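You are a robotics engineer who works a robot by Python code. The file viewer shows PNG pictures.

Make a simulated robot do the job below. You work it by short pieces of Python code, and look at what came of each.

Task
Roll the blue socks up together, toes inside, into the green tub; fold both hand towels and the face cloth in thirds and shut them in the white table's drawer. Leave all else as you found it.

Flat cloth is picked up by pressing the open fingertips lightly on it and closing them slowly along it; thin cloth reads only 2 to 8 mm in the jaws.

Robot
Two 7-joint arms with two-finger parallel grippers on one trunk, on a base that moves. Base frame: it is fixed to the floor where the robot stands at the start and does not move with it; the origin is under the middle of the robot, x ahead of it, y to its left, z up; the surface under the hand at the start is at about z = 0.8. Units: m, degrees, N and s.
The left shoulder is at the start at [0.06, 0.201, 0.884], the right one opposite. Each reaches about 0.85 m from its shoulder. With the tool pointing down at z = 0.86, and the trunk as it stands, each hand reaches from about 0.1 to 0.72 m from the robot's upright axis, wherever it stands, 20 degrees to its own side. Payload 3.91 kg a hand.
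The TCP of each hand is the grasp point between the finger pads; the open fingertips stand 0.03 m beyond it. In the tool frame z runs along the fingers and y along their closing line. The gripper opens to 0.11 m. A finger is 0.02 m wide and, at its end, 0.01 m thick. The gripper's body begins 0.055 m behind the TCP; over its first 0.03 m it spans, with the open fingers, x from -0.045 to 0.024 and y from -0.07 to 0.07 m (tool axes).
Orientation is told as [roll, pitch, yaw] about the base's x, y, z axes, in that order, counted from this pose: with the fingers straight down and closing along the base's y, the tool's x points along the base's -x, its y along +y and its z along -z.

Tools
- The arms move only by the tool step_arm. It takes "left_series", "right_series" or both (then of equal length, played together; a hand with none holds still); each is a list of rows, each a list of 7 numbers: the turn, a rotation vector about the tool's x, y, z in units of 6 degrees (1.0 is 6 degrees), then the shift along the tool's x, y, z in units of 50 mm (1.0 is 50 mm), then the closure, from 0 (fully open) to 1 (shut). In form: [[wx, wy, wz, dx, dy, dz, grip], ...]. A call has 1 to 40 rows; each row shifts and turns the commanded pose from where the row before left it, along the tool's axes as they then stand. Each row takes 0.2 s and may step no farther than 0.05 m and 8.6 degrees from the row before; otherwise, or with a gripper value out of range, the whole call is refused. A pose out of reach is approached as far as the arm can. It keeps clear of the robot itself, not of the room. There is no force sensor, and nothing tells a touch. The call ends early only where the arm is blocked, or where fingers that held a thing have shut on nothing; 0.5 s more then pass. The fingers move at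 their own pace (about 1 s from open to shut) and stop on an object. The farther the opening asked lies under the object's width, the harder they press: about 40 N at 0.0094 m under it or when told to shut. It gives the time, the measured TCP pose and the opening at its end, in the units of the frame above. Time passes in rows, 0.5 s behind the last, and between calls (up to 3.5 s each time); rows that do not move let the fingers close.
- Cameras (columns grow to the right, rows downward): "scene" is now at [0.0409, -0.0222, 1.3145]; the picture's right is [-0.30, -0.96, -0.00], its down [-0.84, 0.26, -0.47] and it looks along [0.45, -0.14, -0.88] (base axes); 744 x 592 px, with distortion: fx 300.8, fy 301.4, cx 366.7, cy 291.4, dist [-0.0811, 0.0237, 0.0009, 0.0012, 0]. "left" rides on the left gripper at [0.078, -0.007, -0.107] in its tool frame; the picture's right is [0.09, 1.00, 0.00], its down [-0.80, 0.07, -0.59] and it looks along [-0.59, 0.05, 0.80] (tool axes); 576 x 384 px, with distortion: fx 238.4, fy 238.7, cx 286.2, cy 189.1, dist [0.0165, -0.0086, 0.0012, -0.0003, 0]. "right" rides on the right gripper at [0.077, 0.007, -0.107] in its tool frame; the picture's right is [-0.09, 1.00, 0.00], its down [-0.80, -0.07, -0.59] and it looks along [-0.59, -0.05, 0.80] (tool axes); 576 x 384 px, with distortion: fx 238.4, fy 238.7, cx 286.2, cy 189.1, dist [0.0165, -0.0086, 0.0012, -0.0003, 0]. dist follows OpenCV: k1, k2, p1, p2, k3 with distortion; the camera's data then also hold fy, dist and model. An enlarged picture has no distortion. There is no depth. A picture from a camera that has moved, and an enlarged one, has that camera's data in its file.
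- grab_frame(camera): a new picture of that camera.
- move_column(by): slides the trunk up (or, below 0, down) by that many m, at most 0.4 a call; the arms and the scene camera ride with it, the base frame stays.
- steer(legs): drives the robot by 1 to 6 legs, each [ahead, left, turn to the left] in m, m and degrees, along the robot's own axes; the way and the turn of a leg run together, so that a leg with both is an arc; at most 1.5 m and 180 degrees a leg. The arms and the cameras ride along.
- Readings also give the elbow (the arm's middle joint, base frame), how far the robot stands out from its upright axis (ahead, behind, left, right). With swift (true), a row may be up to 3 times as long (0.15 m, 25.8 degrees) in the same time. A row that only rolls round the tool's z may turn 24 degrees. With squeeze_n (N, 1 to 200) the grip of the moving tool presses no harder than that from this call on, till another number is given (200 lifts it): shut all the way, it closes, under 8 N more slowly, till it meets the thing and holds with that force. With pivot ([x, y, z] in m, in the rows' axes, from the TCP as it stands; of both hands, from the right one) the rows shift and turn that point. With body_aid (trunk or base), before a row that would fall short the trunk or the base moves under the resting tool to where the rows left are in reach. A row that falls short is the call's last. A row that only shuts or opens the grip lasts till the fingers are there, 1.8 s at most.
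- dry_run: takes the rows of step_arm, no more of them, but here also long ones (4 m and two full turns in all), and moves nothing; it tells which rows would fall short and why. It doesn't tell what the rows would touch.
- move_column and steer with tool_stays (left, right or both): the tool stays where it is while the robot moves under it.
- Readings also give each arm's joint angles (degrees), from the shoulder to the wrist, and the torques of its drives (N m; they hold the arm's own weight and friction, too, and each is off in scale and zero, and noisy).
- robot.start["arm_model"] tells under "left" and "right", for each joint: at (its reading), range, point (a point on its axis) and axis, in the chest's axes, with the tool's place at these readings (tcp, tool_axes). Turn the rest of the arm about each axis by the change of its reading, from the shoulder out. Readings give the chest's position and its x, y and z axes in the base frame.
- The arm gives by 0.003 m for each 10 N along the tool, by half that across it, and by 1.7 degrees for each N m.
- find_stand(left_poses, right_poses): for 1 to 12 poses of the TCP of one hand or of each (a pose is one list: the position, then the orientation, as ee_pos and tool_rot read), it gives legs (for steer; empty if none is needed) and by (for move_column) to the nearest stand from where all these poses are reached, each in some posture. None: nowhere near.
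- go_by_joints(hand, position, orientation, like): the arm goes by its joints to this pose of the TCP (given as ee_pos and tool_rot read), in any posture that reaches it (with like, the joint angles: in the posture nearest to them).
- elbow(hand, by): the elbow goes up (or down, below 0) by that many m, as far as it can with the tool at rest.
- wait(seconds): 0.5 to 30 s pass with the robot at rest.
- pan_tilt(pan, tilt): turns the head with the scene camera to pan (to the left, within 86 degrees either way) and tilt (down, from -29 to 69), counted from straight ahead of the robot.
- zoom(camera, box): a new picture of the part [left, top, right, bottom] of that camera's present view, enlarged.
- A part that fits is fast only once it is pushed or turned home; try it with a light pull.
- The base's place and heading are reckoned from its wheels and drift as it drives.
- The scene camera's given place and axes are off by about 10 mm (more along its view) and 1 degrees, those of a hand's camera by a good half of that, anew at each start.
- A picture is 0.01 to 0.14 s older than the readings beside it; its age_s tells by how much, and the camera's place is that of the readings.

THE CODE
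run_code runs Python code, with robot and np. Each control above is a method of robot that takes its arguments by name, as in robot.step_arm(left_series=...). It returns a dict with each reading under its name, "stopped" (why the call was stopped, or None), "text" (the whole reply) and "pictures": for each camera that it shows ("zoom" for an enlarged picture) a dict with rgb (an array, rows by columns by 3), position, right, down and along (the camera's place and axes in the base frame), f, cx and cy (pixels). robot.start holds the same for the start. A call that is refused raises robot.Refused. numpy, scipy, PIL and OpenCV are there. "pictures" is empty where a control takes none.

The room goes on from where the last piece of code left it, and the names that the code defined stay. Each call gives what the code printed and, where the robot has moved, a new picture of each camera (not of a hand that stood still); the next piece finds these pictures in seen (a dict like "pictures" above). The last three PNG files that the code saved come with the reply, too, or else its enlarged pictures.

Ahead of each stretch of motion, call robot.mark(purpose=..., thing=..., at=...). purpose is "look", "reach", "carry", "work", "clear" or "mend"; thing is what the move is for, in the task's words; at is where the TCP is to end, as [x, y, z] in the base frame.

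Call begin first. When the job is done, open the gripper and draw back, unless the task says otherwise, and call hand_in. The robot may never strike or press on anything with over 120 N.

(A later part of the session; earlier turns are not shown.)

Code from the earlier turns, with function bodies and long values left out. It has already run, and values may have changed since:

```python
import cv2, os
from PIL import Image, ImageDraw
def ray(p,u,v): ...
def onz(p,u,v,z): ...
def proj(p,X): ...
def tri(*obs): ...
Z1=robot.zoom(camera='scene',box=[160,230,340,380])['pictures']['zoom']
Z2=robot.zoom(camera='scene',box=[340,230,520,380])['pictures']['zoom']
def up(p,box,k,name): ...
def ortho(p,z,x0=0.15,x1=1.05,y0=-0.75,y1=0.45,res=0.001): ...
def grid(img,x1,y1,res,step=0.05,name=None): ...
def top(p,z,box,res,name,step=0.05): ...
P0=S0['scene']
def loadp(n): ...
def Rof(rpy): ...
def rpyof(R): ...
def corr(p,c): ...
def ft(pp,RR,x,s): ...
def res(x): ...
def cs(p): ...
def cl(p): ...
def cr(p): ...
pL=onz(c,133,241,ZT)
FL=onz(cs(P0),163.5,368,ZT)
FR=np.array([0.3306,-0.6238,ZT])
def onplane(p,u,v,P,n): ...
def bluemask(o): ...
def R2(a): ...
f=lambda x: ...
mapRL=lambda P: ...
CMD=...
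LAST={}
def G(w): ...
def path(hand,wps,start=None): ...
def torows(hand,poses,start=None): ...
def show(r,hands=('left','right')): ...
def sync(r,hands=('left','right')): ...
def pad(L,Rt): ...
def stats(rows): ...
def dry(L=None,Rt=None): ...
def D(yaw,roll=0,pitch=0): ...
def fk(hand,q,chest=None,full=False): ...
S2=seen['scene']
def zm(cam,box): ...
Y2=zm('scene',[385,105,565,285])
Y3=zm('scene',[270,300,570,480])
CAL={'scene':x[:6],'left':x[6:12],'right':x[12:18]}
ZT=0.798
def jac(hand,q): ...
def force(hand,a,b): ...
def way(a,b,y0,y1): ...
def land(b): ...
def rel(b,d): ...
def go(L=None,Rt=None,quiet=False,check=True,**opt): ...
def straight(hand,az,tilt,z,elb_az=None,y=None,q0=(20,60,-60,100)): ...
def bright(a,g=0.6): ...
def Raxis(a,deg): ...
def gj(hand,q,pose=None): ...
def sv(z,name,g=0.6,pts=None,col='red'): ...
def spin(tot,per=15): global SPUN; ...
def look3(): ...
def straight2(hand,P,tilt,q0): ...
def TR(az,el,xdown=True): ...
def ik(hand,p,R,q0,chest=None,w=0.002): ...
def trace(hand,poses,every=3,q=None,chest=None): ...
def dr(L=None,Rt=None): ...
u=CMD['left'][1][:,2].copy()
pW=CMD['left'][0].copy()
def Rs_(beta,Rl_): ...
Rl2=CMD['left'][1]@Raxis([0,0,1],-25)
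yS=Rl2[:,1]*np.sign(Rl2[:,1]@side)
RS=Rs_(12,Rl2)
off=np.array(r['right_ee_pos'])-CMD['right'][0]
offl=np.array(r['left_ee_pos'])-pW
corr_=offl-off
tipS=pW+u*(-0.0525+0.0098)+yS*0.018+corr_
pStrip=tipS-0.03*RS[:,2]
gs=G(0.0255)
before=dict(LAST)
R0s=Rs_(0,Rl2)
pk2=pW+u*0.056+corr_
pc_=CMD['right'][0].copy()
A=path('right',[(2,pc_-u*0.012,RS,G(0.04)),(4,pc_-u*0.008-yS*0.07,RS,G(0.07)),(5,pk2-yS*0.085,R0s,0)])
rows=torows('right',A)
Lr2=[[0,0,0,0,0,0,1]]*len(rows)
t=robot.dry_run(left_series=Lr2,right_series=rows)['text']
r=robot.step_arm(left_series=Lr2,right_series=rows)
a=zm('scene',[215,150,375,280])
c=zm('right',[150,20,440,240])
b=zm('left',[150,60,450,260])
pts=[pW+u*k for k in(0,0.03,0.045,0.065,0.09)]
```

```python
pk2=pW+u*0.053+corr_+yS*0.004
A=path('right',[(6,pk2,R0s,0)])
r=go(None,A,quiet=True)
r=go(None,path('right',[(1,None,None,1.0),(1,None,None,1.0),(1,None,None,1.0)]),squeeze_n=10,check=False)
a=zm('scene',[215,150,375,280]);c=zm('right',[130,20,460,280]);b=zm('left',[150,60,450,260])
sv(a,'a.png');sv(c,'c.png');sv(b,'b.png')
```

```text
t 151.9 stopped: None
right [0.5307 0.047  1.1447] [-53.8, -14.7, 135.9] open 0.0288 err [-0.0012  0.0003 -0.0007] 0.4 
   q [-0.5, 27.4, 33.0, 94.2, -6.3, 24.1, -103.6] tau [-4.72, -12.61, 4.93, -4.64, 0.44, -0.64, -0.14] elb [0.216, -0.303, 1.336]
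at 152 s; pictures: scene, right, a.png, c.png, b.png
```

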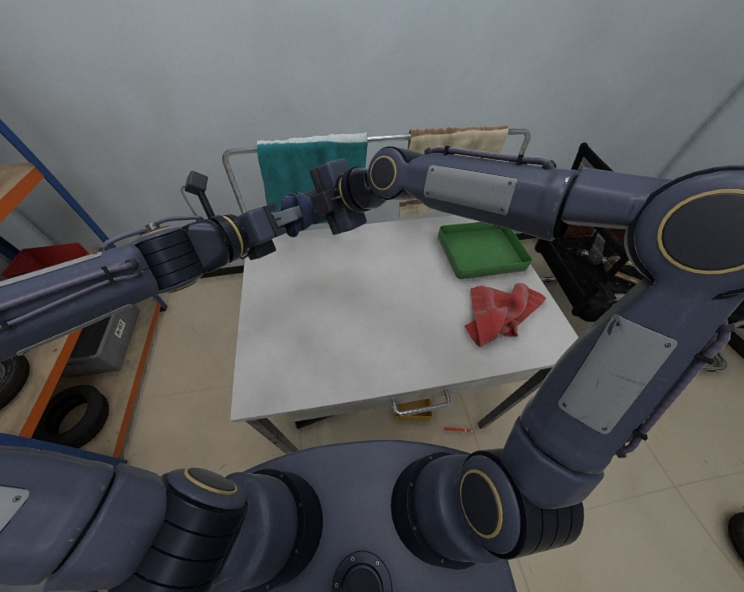

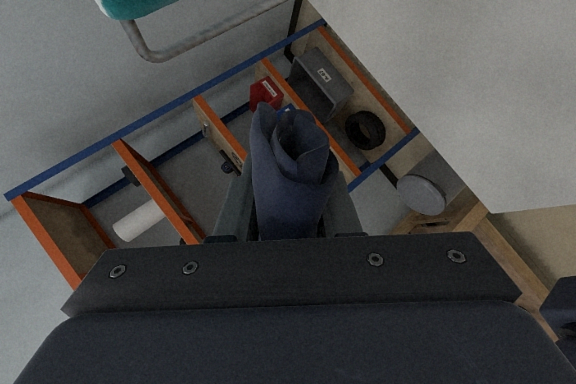

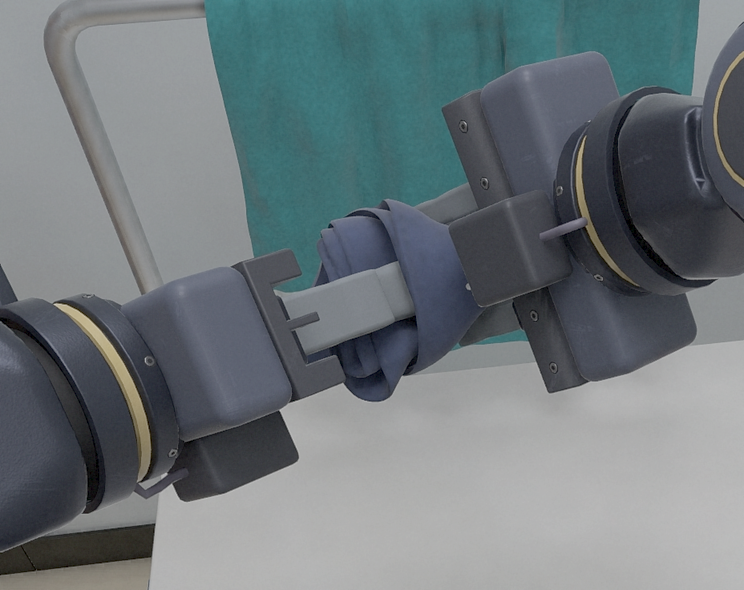

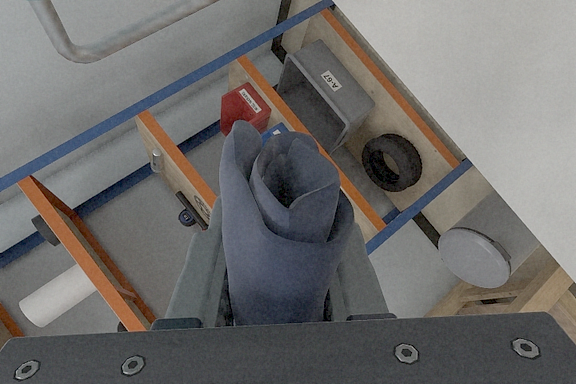

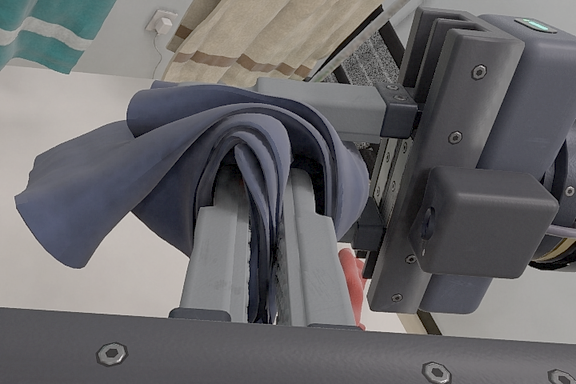

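```python
gl=G(0.016);p0=CMD['right'][0].copy();before=dict(LAST)
robot.mark(purpose='work',thing='rolled blue socks (off the left fingers)',at=(p0+u*0.07).tolist())
A=path('right',[(3,p0,None,1),(5,p0+u*0.03,None,1),(4,p0+u*0.075,None,1)]);rows=torows('right',A);Lr2=[[0,0,0,0,0,0,gl]]*len(rows)
t=robot.dry_run(left_series=Lr2,right_series=rows)['text'];assert 'every row' in t,t
r=robot.step_arm(left_series=Lr2,right_series=rows);CMD['right']=list(A[-1]);CMD['left'][2]=gl;show(r)
a=zm('scene',[255,150,415,280]);c=zm('right',[130,20,460,280]);b=zm('left',[150,0,450,200])
sv(a,'a.png');sv(c,'c.png');sv(b,'b.png')
```

```text
t 159.9 stopped: None
left [0.4915 0.0798 1.161 ] [65.7, 51.2, -153.7] open 0.0162 err [-0.0003 -0.0005  0.0012] 0.2 
   q [61.2, 25.1, 84.2, 119.1, -102.3, -1.1, -87.0] tau [-1.65, -8.09, 4.33, -4.98, -0.02, -0.69, -0.15] elb [0.129, 0.424, 1.298]
right [ 0.5824 -0.0035  1.1262] [-54.0, -14.8, 136.0] open 0.019 err [-0.0014  0.0003  0.0003] 0.3 
   q [10.2, 33.5, 38.1, 87.2, -4.6, 28.8, -114.2] tau [-5.41, -14.63, 4.51, -4.59, 0.3, -0.81, -0.02] elb [0.244, -0.329, 1.307]
at 160 s; pictures: scene, right, left, a.png, c.png, b.png
```

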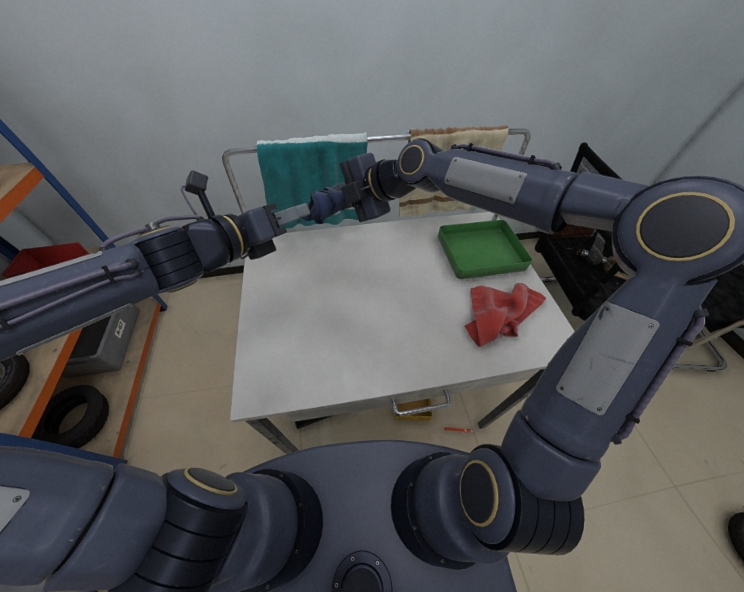

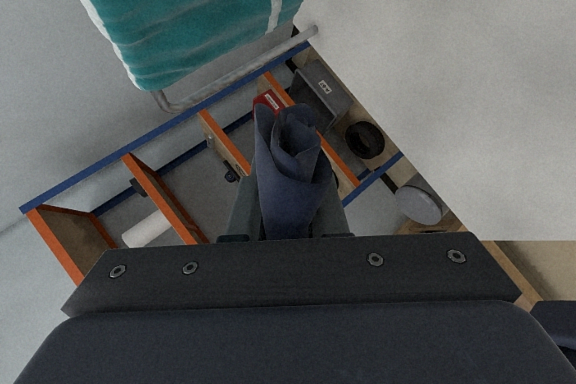

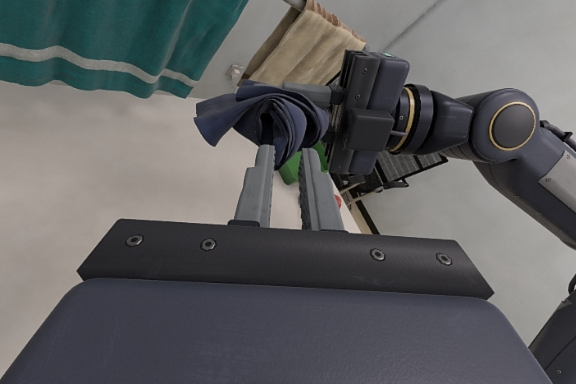

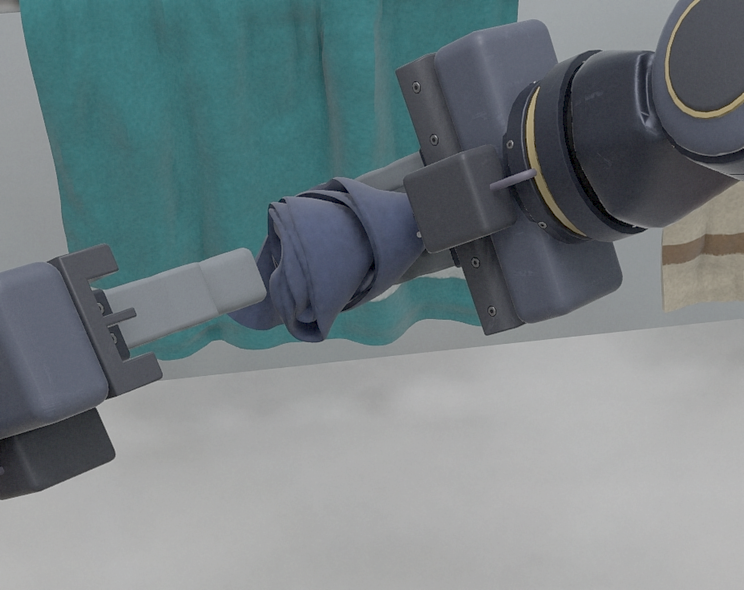

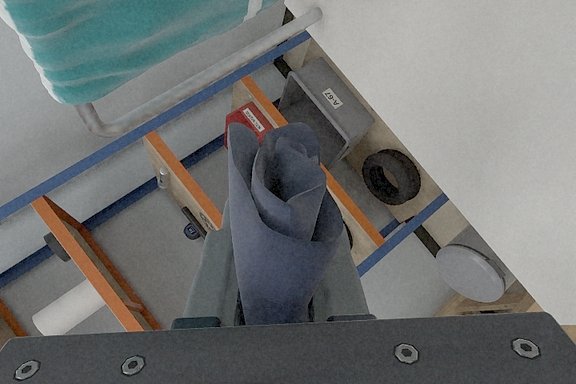

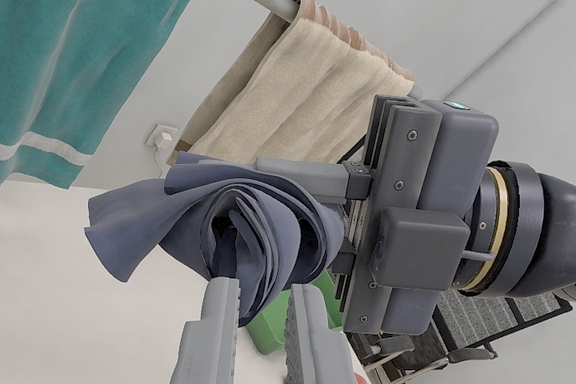

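```python
def Rtub(psi,lean,out):
    R=D(psi);R=R@Raxis([1,0,0],-lean)
    d=np.array([np.cos(np.radians(-21)),np.sin(np.radians(-21)),0]);return Raxis(np.cross(d,[0,0,1]),out)@R
RT=Rtub(-60,22,8);print(RT)
yt_=D(-60)[:,1];pT=np.array([0.712,-0.452,0.846])
A=path('right',[(8,[0.60,-0.14,1.10],Raxis([0,0,1],-62)@Raxis(u,-22)@R0s,1),(8,[0.63,-0.30,1.04],Rtub(12,-5,14),1),(9,pT+yt_*0.035+[0,0,0.095],Rtub(-60,14,14),1)])
B=path('right',[(4,pT+yt_*0.03+[0,0,0.045],Rtub(-60,17,12),1),(5,pT,RT,1)],start=A[-1])
trace('right',A+B);dr(None,A+B)
```

```text
[[-0.4929  0.749   0.4427]
 [ 0.8633  0.4843  0.1419]
 [-0.1082  0.4522 -0.8854]]
3 [ 0.588 -0.052  1.12 ] [ -3.  26.  18.  90. -12.  27. -87.] 0.0 [ 0.21 -0.3   1.34]
6 [ 0.595 -0.104  1.109] [-17.  25.  -0.  89. -23.  33. -58.] 0.0 [ 0.2  -0.27  1.36]
9 [ 0.603 -0.159  1.095] [-22.  27. -11.  84. -27.  42. -39.] 0.0 [ 0.2  -0.25  1.36]
12 [ 0.612 -0.221  1.074] [-19.  31. -17.  78. -24.  49. -26.] 0.0 [ 0.23 -0.24  1.35]
15 [ 0.625 -0.282  1.049] [-14.  38. -21.  68. -18.  58. -15.] 0.0 [ 0.26 -0.24  1.32]
18 [ 0.645 -0.333  1.021] [ -5.  44. -22.  59.  -9.  61.  -4.] 0.0 [ 0.29 -0.26  1.29]
21 [ 0.68  -0.38   0.989] [  4.  51. -21.  47.   1.  60.  10.] 0.0 [ 0.32 -0.29  1.25]
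24 [ 0.726 -0.422  0.954] [ 13.  63. -19.  26.   9.  63.  27.] 0.0 [ 0.35 -0.32  1.17]
27 [ 0.741 -0.435  0.914] [ 18.  71. -17.  16.  12.  64.  33.] 0.0 [ 0.37 -0.33  1.12]
30 [ 0.735 -0.439  0.881] [ 19.  72. -16.  21.  14.  59.  29.] 0.0 [ 0.36 -0.34  1.12]
33 [ 0.719 -0.448  0.854] [ 22.  70. -13.  28.  16.  55.  25.] 0.0 [ 0.36 -0.35  1.12]
R (34, np.float64(0.0245), np.float64(8.24)) every row is in reach
at 161 s; pictures: scene
```

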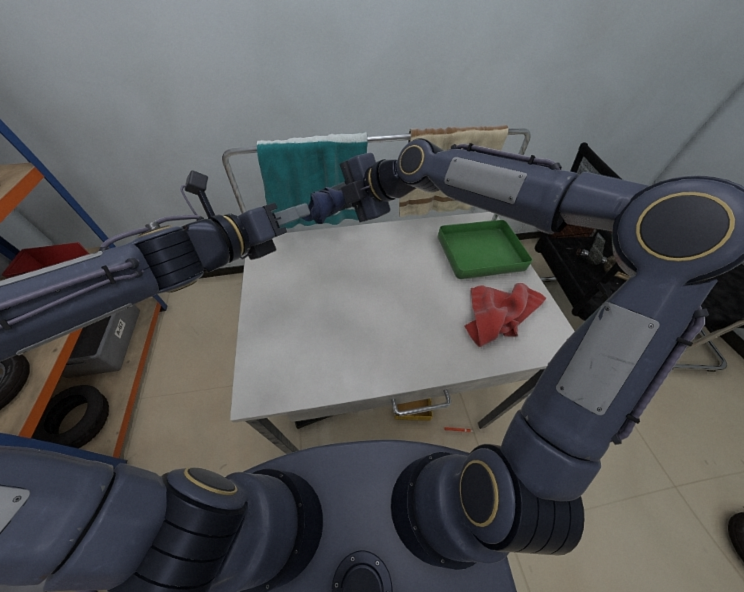

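```python
robot.mark(purpose='carry',thing='rolled blue socks into the green tub',at=pT.tolist())
r=go(None,A)
a=zm('scene',[410,170,560,300]);c=zm('right',[130,20,460,280])
sv(a,'a.png');sv(c,'c.png')
z=zm('left',[200,40,400,190]);sv(z,'b.png')
```

```text
t 167.3 stopped: None
right [ 0.7412 -0.4351  0.9428] [23.0, -11.1, -61.0] open 0.0179 err [-0.0011 -0.0006  0.0018] 0.3 
   q [15.4, 68.4, -22.2, 17.5, 14.6, 65.2, 33.3] tau [-7.23, -22.37, -0.19, -5.87, 0.26, -0.51, -0.02] elb [0.363, -0.323, 1.142]
at 167 s; pictures: scene, right, a.png, c.png, b.png
```

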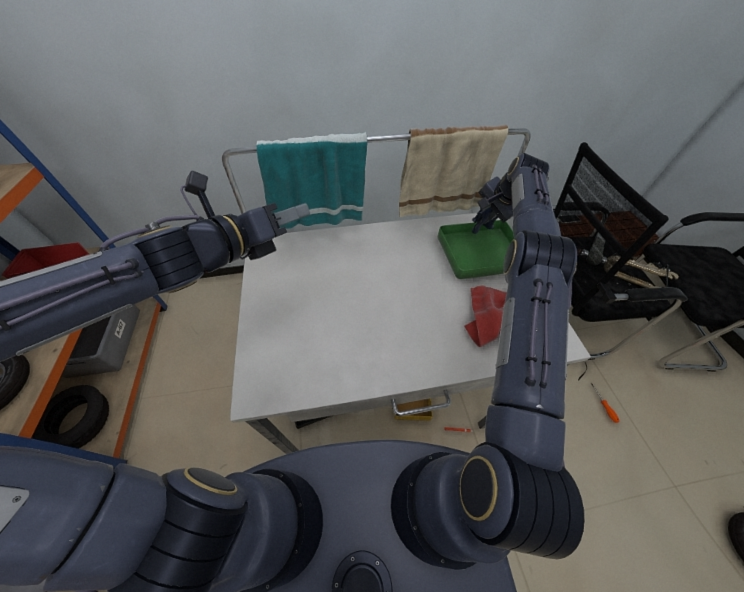

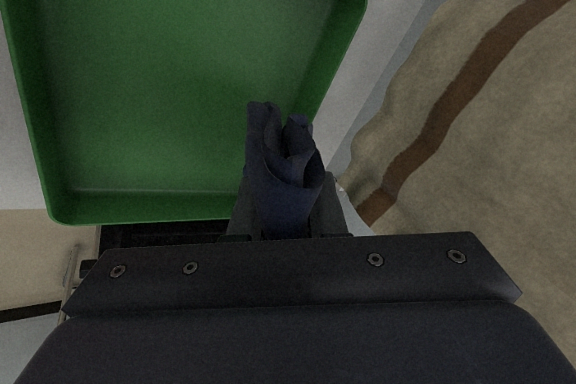

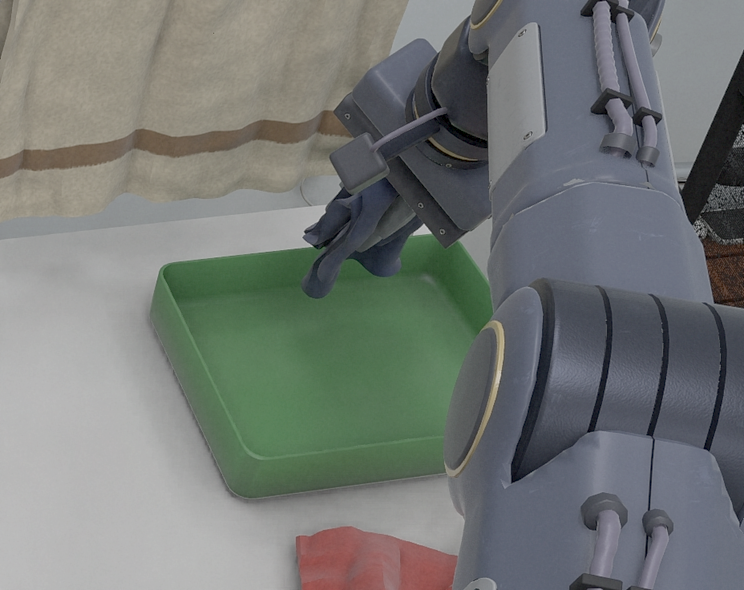

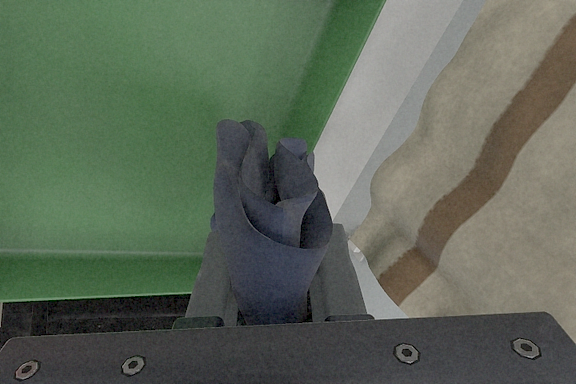

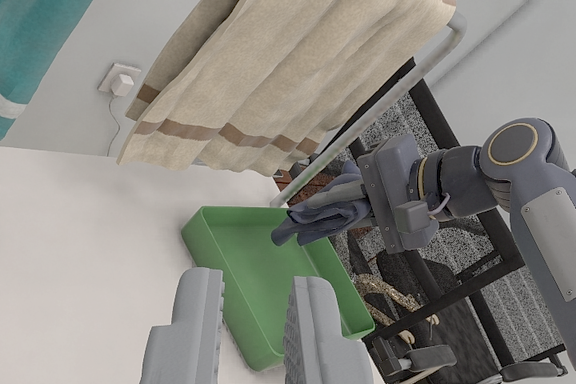

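```python
r=go(None,B)
a=zm('scene',[410,190,540,300]);c=zm('right',[130,20,460,280])
sv(a,'a.png');sv(c,'c.png')
z=zm('left',[255,90,365,180]);sv(z,'b.png')
```

```text
t 170.1 stopped: None
right [ 0.7111 -0.4534  0.8471] [27.3, -6.5, -60.5] open 0.0179 err [-0.0009 -0.0014  0.0011] 0.4 
   q [21.9, 68.1, -15.1, 32.7, 19.8, 51.8, 21.6] tau [-6.34, -21.27, 0.51, -5.74, 0.42, -0.18, -0.06] elb [0.351, -0.355, 1.133]
at 170 s; pictures: scene, right, a.png, c.png, b.png
```

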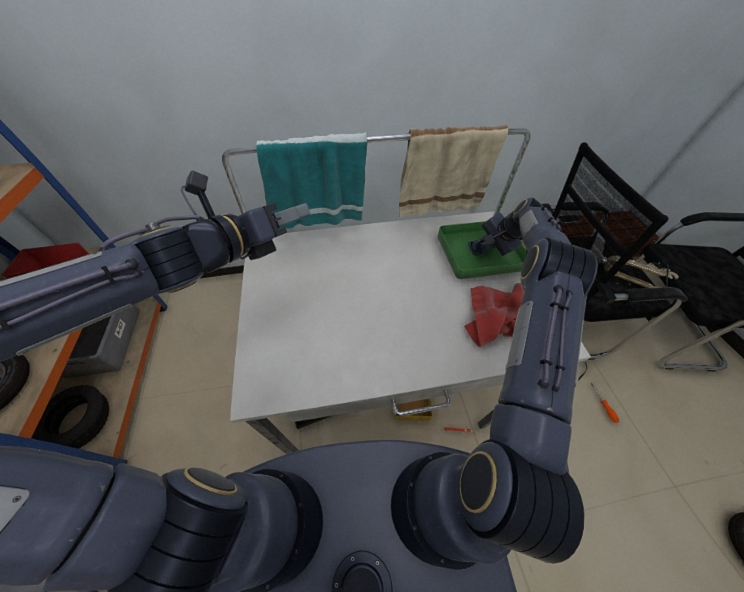

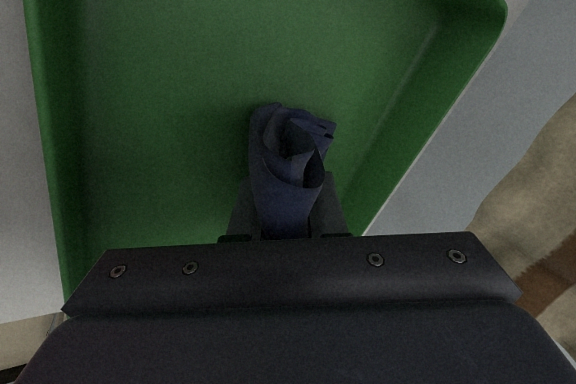

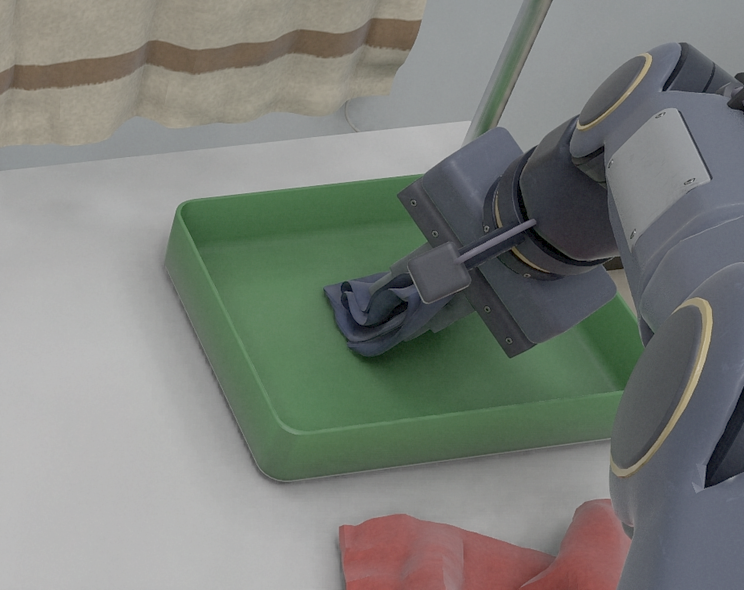

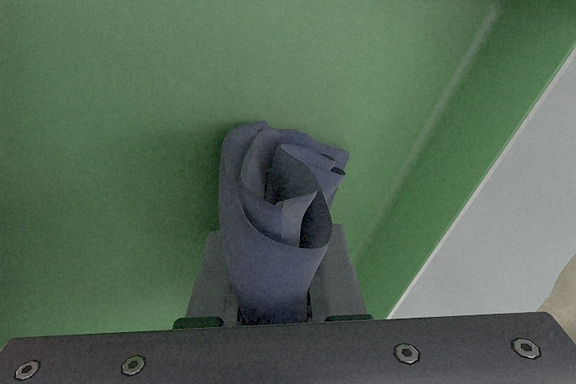

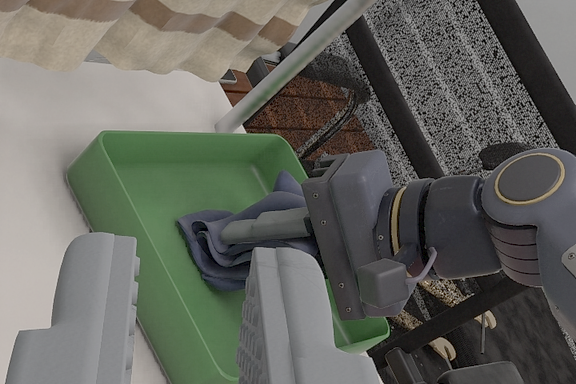

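```python
R2t=Rtub(-60,12,10);p1=pT+yt_*0.01+[0,0,0.002]
A=path('right',[(3,pT+yt_*0.005+[0,0,-0.002],Rtub(-60,16,9),G(0.04)),(5,p1,R2t,G(0.09)),(2,p1,R2t,G(0.095)),(5,p1-R2t[:,2]*0.085,Rtub(-60,12,12),G(0.1))])
robot.mark(purpose='clear',thing='rolled blue socks',at=A[-1][0].tolist())
r=go(None,A,squeeze_n=200)
a=zm('scene',[420,195,544,300]);c=zm('right',[180,40,420,240])
sv(a,'a.png');sv(c,'c.png')
z=zm('left',[265,100,361,170]);sv(z,'b.png')
```

```text
t 173.6 stopped: None
right [ 0.6905 -0.4513  0.9296] [19.9, -9.6, -60.7] open 0.0991 err [-0.0015 -0.0006  0.0017] 0.4 
   q [14.3, 57.9, -22.0, 39.6, 13.3, 56.9, 28.7] tau [-6.07, -20.11, 0.22, -6.05, 0.35, -0.24, -0.01] elb [0.338, -0.329, 1.198]
at 174 s; pictures: scene, right, a.png, c.png, b.png
```

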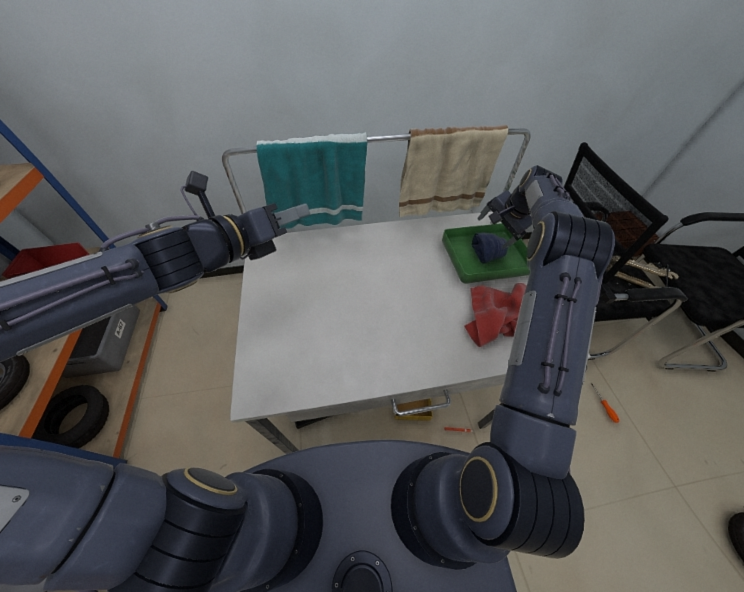

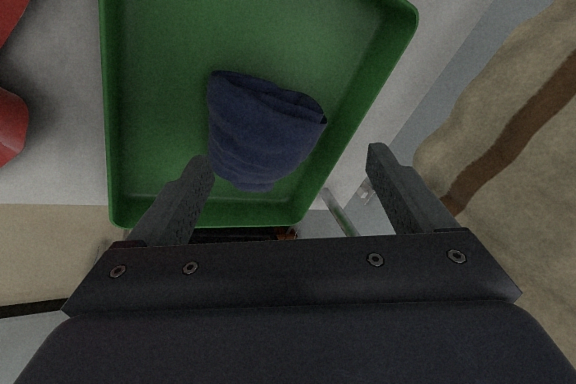

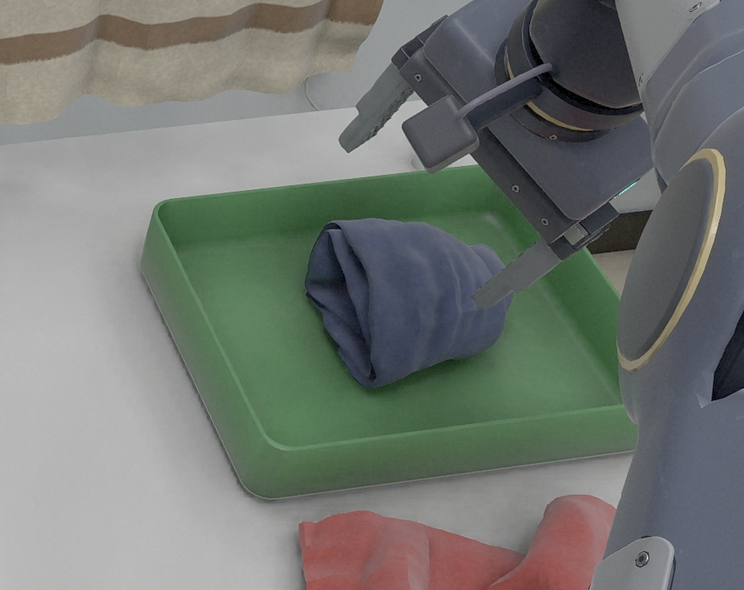

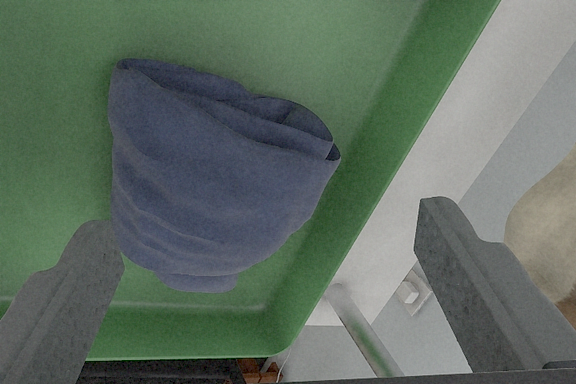

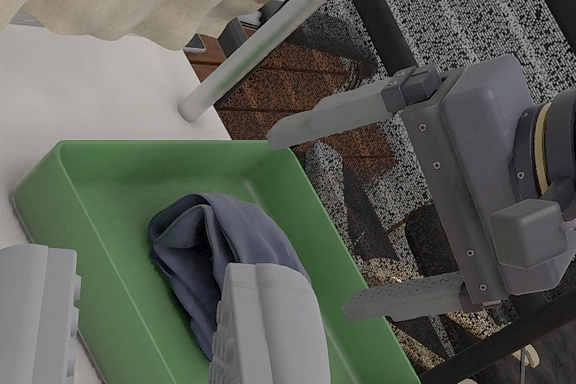

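```python
SK=a
for nm,o in(('cornerA',((a,372,388),(c,120,62))),('cornerB',((a,330,225),(c,340,157)))): print(nm,tri(*o))
print('tub now',onz(a,163,203,0.853),onz(a,275,447,0.853),' before',onz(Y2,249,406,0.853),onz(Y2,313,541,0.853))
O=np.array([*(FL[:2]+FR[:2])/2,0]);
FLn=onz(cs(S2),231,419,ZT);FRn=onz(cs(S2),590.5,357,ZT);BLn=onz(cs(S2),246.5,238,ZT);print(FLn,FRn,BLn,FL,FR)
ang=np.radians(4.5);ex=np.array([np.cos(ang),np.sin(ang),0]);ey=np.array([-np.sin(ang),np.cos(ang),0]);O=np.array([0.2962,-0.177,0])
def W(a_,b_,z): return O+ex*a_+ey*b_+np.array([0,0,z])
def T_(P): d=np.array(P)-O;return np.array([d@ex,d@ey,P[2]])
print([T_(P) for P in(FLn,FRn,BLn)])
P0c=cs(P0)
for nm,p,uv in(('bl',Y3,(57,362)),('bl',P0c,(247,357)),('tl',P0c,(236,347)),('br',P0c,(510,264))): print(nm,T_(onplane(p,*uv,W(0.008,0,0),ex)))
z=zm('scene',[250,370,580,440]);sv(z,'a.png',0.8)
z1=zm('scene',[245,125,385,240]);sv(z1,'b.png',0.7)
z2=zm('left',[0,0,220,150]);sv(z2,'c.png',0.7)
```

```text
cornerA (array([ 0.665 , -0.4406,  0.8051]), [0.0014, 0.0014])
cornerB (array([ 0.7572, -0.4336,  0.8467]), [0.0015, 0.0015])
tub now [ 0.7753 -0.3384  0.853 ] [ 0.5868 -0.3483  0.853 ]  before [ 0.7913 -0.3232  0.853 ] [ 0.6036 -0.3363  0.853 ]
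[0.2623 0.2662 0.798 ] [ 0.3285 -0.6219  0.798 ] [0.8504 0.3162 0.798 ] [0.2613 0.2689 0.797 ] [ 0.3306 -0.6238  0.797 ]
[array([0.0009, 0.4445, 0.798 ]), array([-0.0027, -0.4461,  0.798 ]), array([0.5912, 0.4482, 0.798 ])]
bl [0.008  0.3311 0.684 ]
bl [0.008  0.3322 0.6943]
tl [0.008  0.33   0.7609]
br [ 0.008  -0.3318  0.6703]
at 175 s; pictures: a.png, b.png, c.png
```

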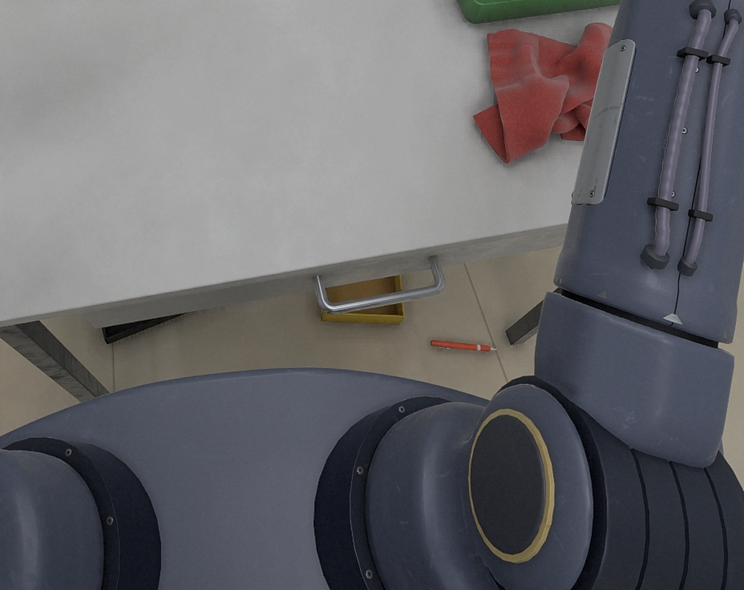

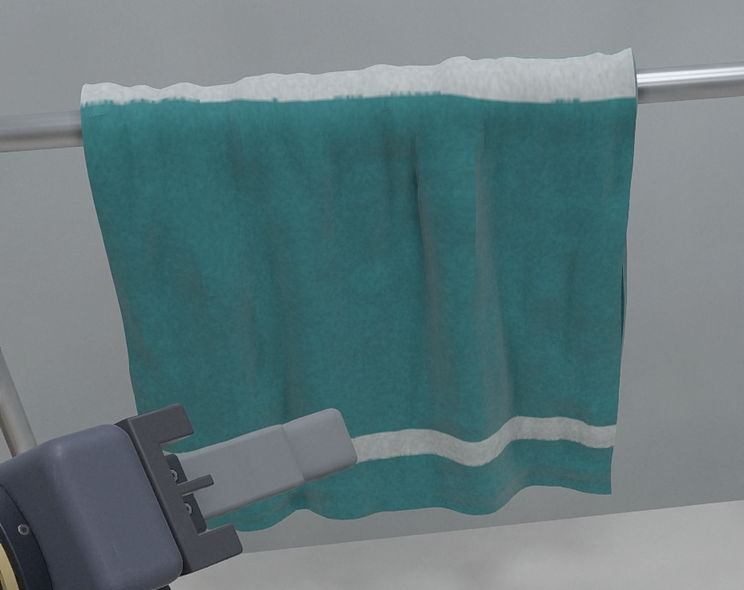

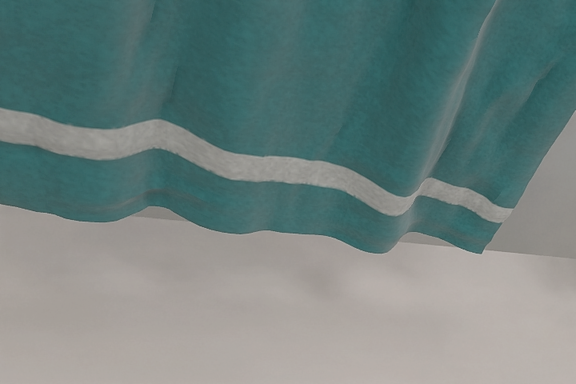

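```python
fs=sorted(f[:-4] for f in os.listdir('pics') if f.endswith('.png') and ('left' in f or 'right' in f))
C1=np.array([0.8026,-0.07,0.884]);C2=np.array([0.785,0.19,0.884]);C3=np.array([0.8185,-0.192,0.88]);C4=np.array([0.836,-0.459,0.893])
seenpos=set();cands=[]
for f in fs:
    p=loadp(f);key=tuple(np.round(np.r_[p['position'],p['along'],p['right']],2))
    if key in seenpos: continue
    seenpos.add(key);p=corr(p,CAL['left' if 'left' in f else 'right'])
    vis=[]
    for C in(C2,C1,C3,C4):
        uv=proj(p,C)[0];vis.append((C-p['position'])@p['along']>0.05 and 10<uv[0]<566 and 10<uv[1]<225)
    if any(vis): cands.append((f,p,vis));print(f,p['position'].round(2),np.array(vis).astype(int))
def sheet(k,C,name,half=30,sc=4):
    ts=[]
    for f,p,vis in cands:
        if vis[k]:
            uv=proj(p,C)[0];x0,y0=int(uv[0])-half,int(uv[1])-half
            im=Image.fromarray(bright(p['rgb'],0.7)).crop((x0,y0,x0+2*half,y0+2*half)).resize((2*half*sc,)*2,Image.BICUBIC)
            ImageDraw.Draw(im).text((2,2),'%s %d %d'%(f,x0,y0),fill='yellow');ts.append(im)
    ts=ts[:15];S=Image.new('RGB',(2*half*sc*5,2*half*sc*((len(ts)+4)//5)))
    for i,t in enumerate(ts): S.paste(t,((i%5)*2*half*sc,(i//5)*2*half*sc))
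    S.save(name)
sheet(0,C2,'a.png');sheet(1,C1,'b.png');sheet(2,C3,'c.png')
```

```text
027_right [ 0.69 -0.27  0.97] [0 0 1 0]
052_left [0.31 0.33 1.13] [0 0 0 1]
066_right [ 0.56 -0.1   1.32] [1 0 0 0]
075_right [ 0.5  -0.02  1.32] [1 0 0 0]
082_right [ 0.49 -0.05  1.39] [1 0 0 0]
091_left [0.44 0.18 1.26] [0 1 1 1]
096_left [0.37 0.12 1.14] [1 1 0 0]
123_left [0.42 0.19 1.12] [0 0 0 1]
128_left [0.47 0.21 1.19] [0 0 1 1]
134_left [0.43 0.14 1.26] [0 1 1 1]
142_left [0.39 0.11 1.24] [0 1 1 1]
150_left [0.44 0.16 1.26] [1 1 1 1]
155_left [0.44 0.16 1.26] [1 1 1 1]
164_left [0.46 0.18 1.25] [0 1 1 1]
173_left [0.46 0.18 1.25] [0 1 1 1]
179_left [0.47 0.18 1.24] [0 1 1 1]
185_left [0.46 0.18 1.25] [0 1 1 1]
198_left [0.46 0.18 1.25] [0 1 1 1]
198_right [ 0.59 -0.13  1.16] [1 0 0 0]
206_right [ 0.67 -0.37  1.02] [0 0 0 1]
218_right [ 0.62 -0.39  1.01] [0 0 0 1]
at 175 s; pictures: a.png, b.png, c.png
```

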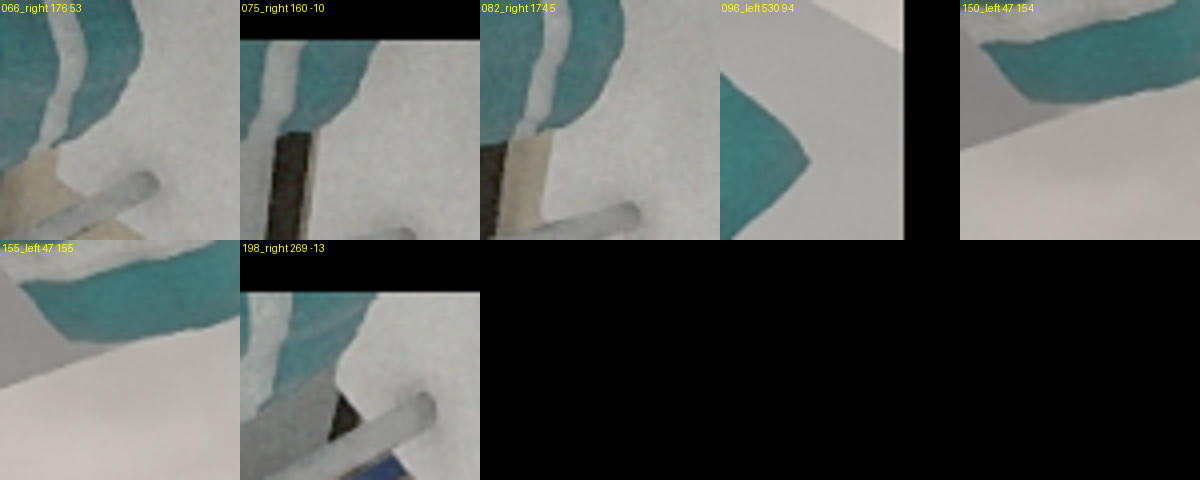

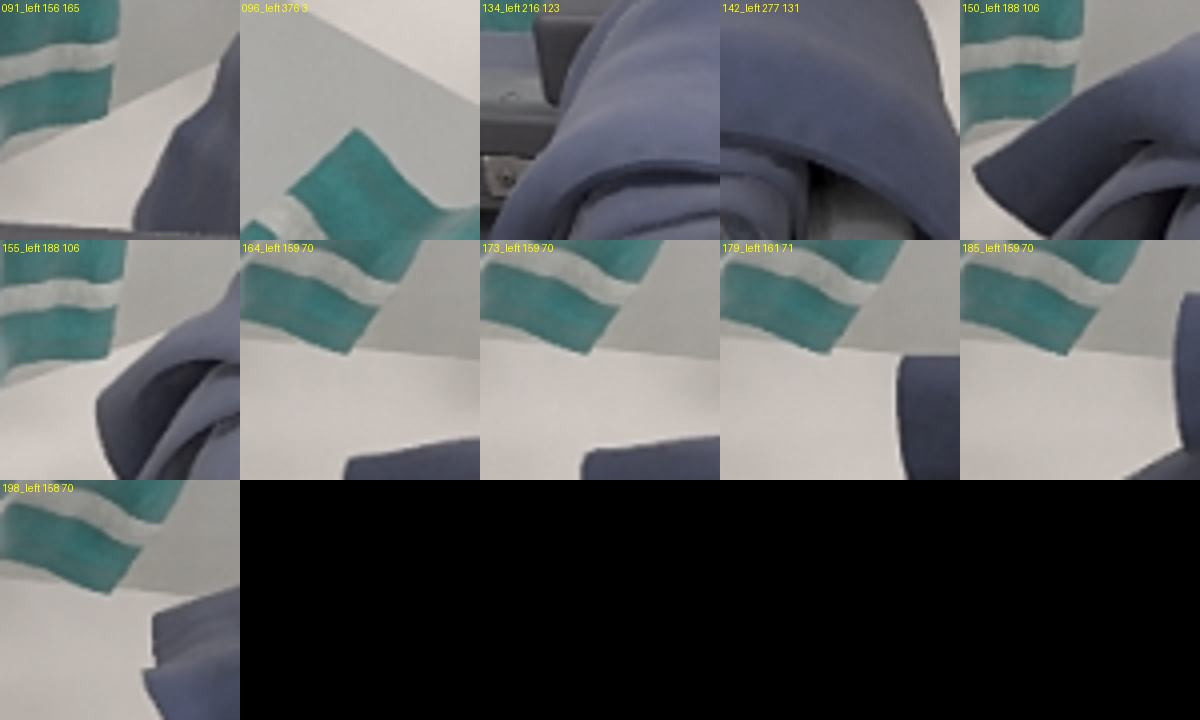

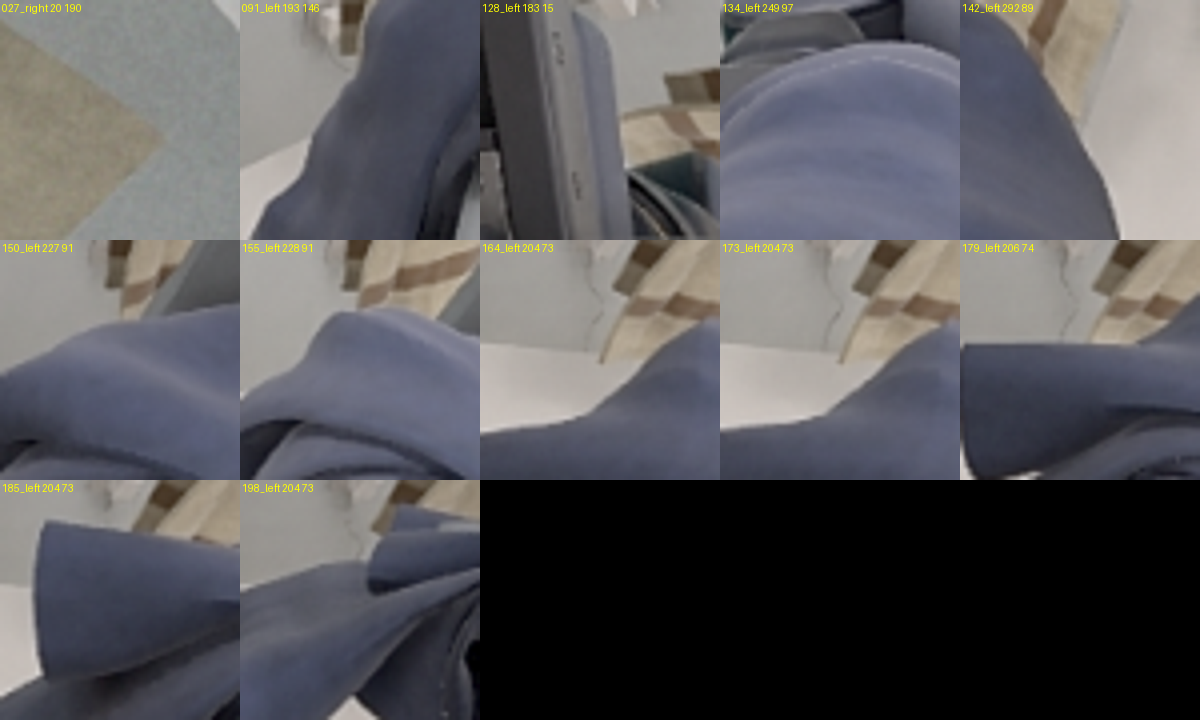

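```python
PC={f:p for f,p,v in cands}
def q4(f,x0,y0,u_,v_): return (PC[f],x0+(u_%240+0.5)/4-0.5,y0+(v_%240+0.5)/4-0.5)
sc=[f[:-4] for f in sorted(os.listdir('pics')) if f.endswith('scene.png')]
Sx=cs(loadp([f for f in sc if int(f[:3])>=41][0]))
XL,e=tri(q4('096_left',530,94,810,161),q4('150_left',47,154,1030,99),q4('198_right',269,-13,337,378),q4('066_right',176,53,57,147),(Sx,272,227));print('teal L',XL,T_(XL),e)
XR,e=tri(q4('096_left',376,3,356,128),q4('164_left',159,70,347,355),q4('091_left',156,165,107,117),(z1,611,493),(cs(Z1),672,487));print('teal R',XR,T_(XR),e)
X,e=tri(q4('027_right',20,190,168,137),q4('164_left',204,73,600,363),(Y2,122,375),(cs(Z2),119,464));print('beige L',X,T_(X),e);XbL=X
X,e=tri(q4('164_left',204,73,612,288),q4('128_left',183,15,664,77),q4('150_left',227,91,106,287));print('beige back L',X,T_(X),e)
print('rail',T_([0.8015,0.189,1.128]),T_([0.8597,-0.478,1.127]),T_(pL))
ims=[Image.fromarray(bright(PC[f]['rgb'],0.7)).crop(bx).resize((600,500),Image.BICUBIC) for f,bx in(('066_right',(20,0,230,175)),('134_left',(0,0,288,240)))]
S=Image.new('RGB',(1200,500));S.paste(ims[0],(0,0));S.paste(ims[1],(600,0));S.save('a.png')
```

```text
teal L [0.7949 0.2023 0.8945] [0.527  0.339  0.8945] [0.0077, 0.001, 0.007, 0.0164, 0.007]
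teal R [ 0.8151 -0.0718  0.8765] [0.5256 0.0642 0.8765] [0.0056, 0.003, 0.0024, 0.0016, 0.0021]
beige L [ 0.8169 -0.1902  0.8799] [ 0.518  -0.054   0.8799] [0.0023, 0.0023, 0.0021, 0.0015]
beige back L [ 0.8524 -0.1971  0.9074] [ 0.5529 -0.0637  0.9074] [0.0009, 0.0033, 0.0031]
rail [0.5325 0.3252 1.128 ] [ 0.5381 -0.3443  1.127 ] [0.5348 0.4107 0.797 ]
at 175 s; pictures: a.png
```

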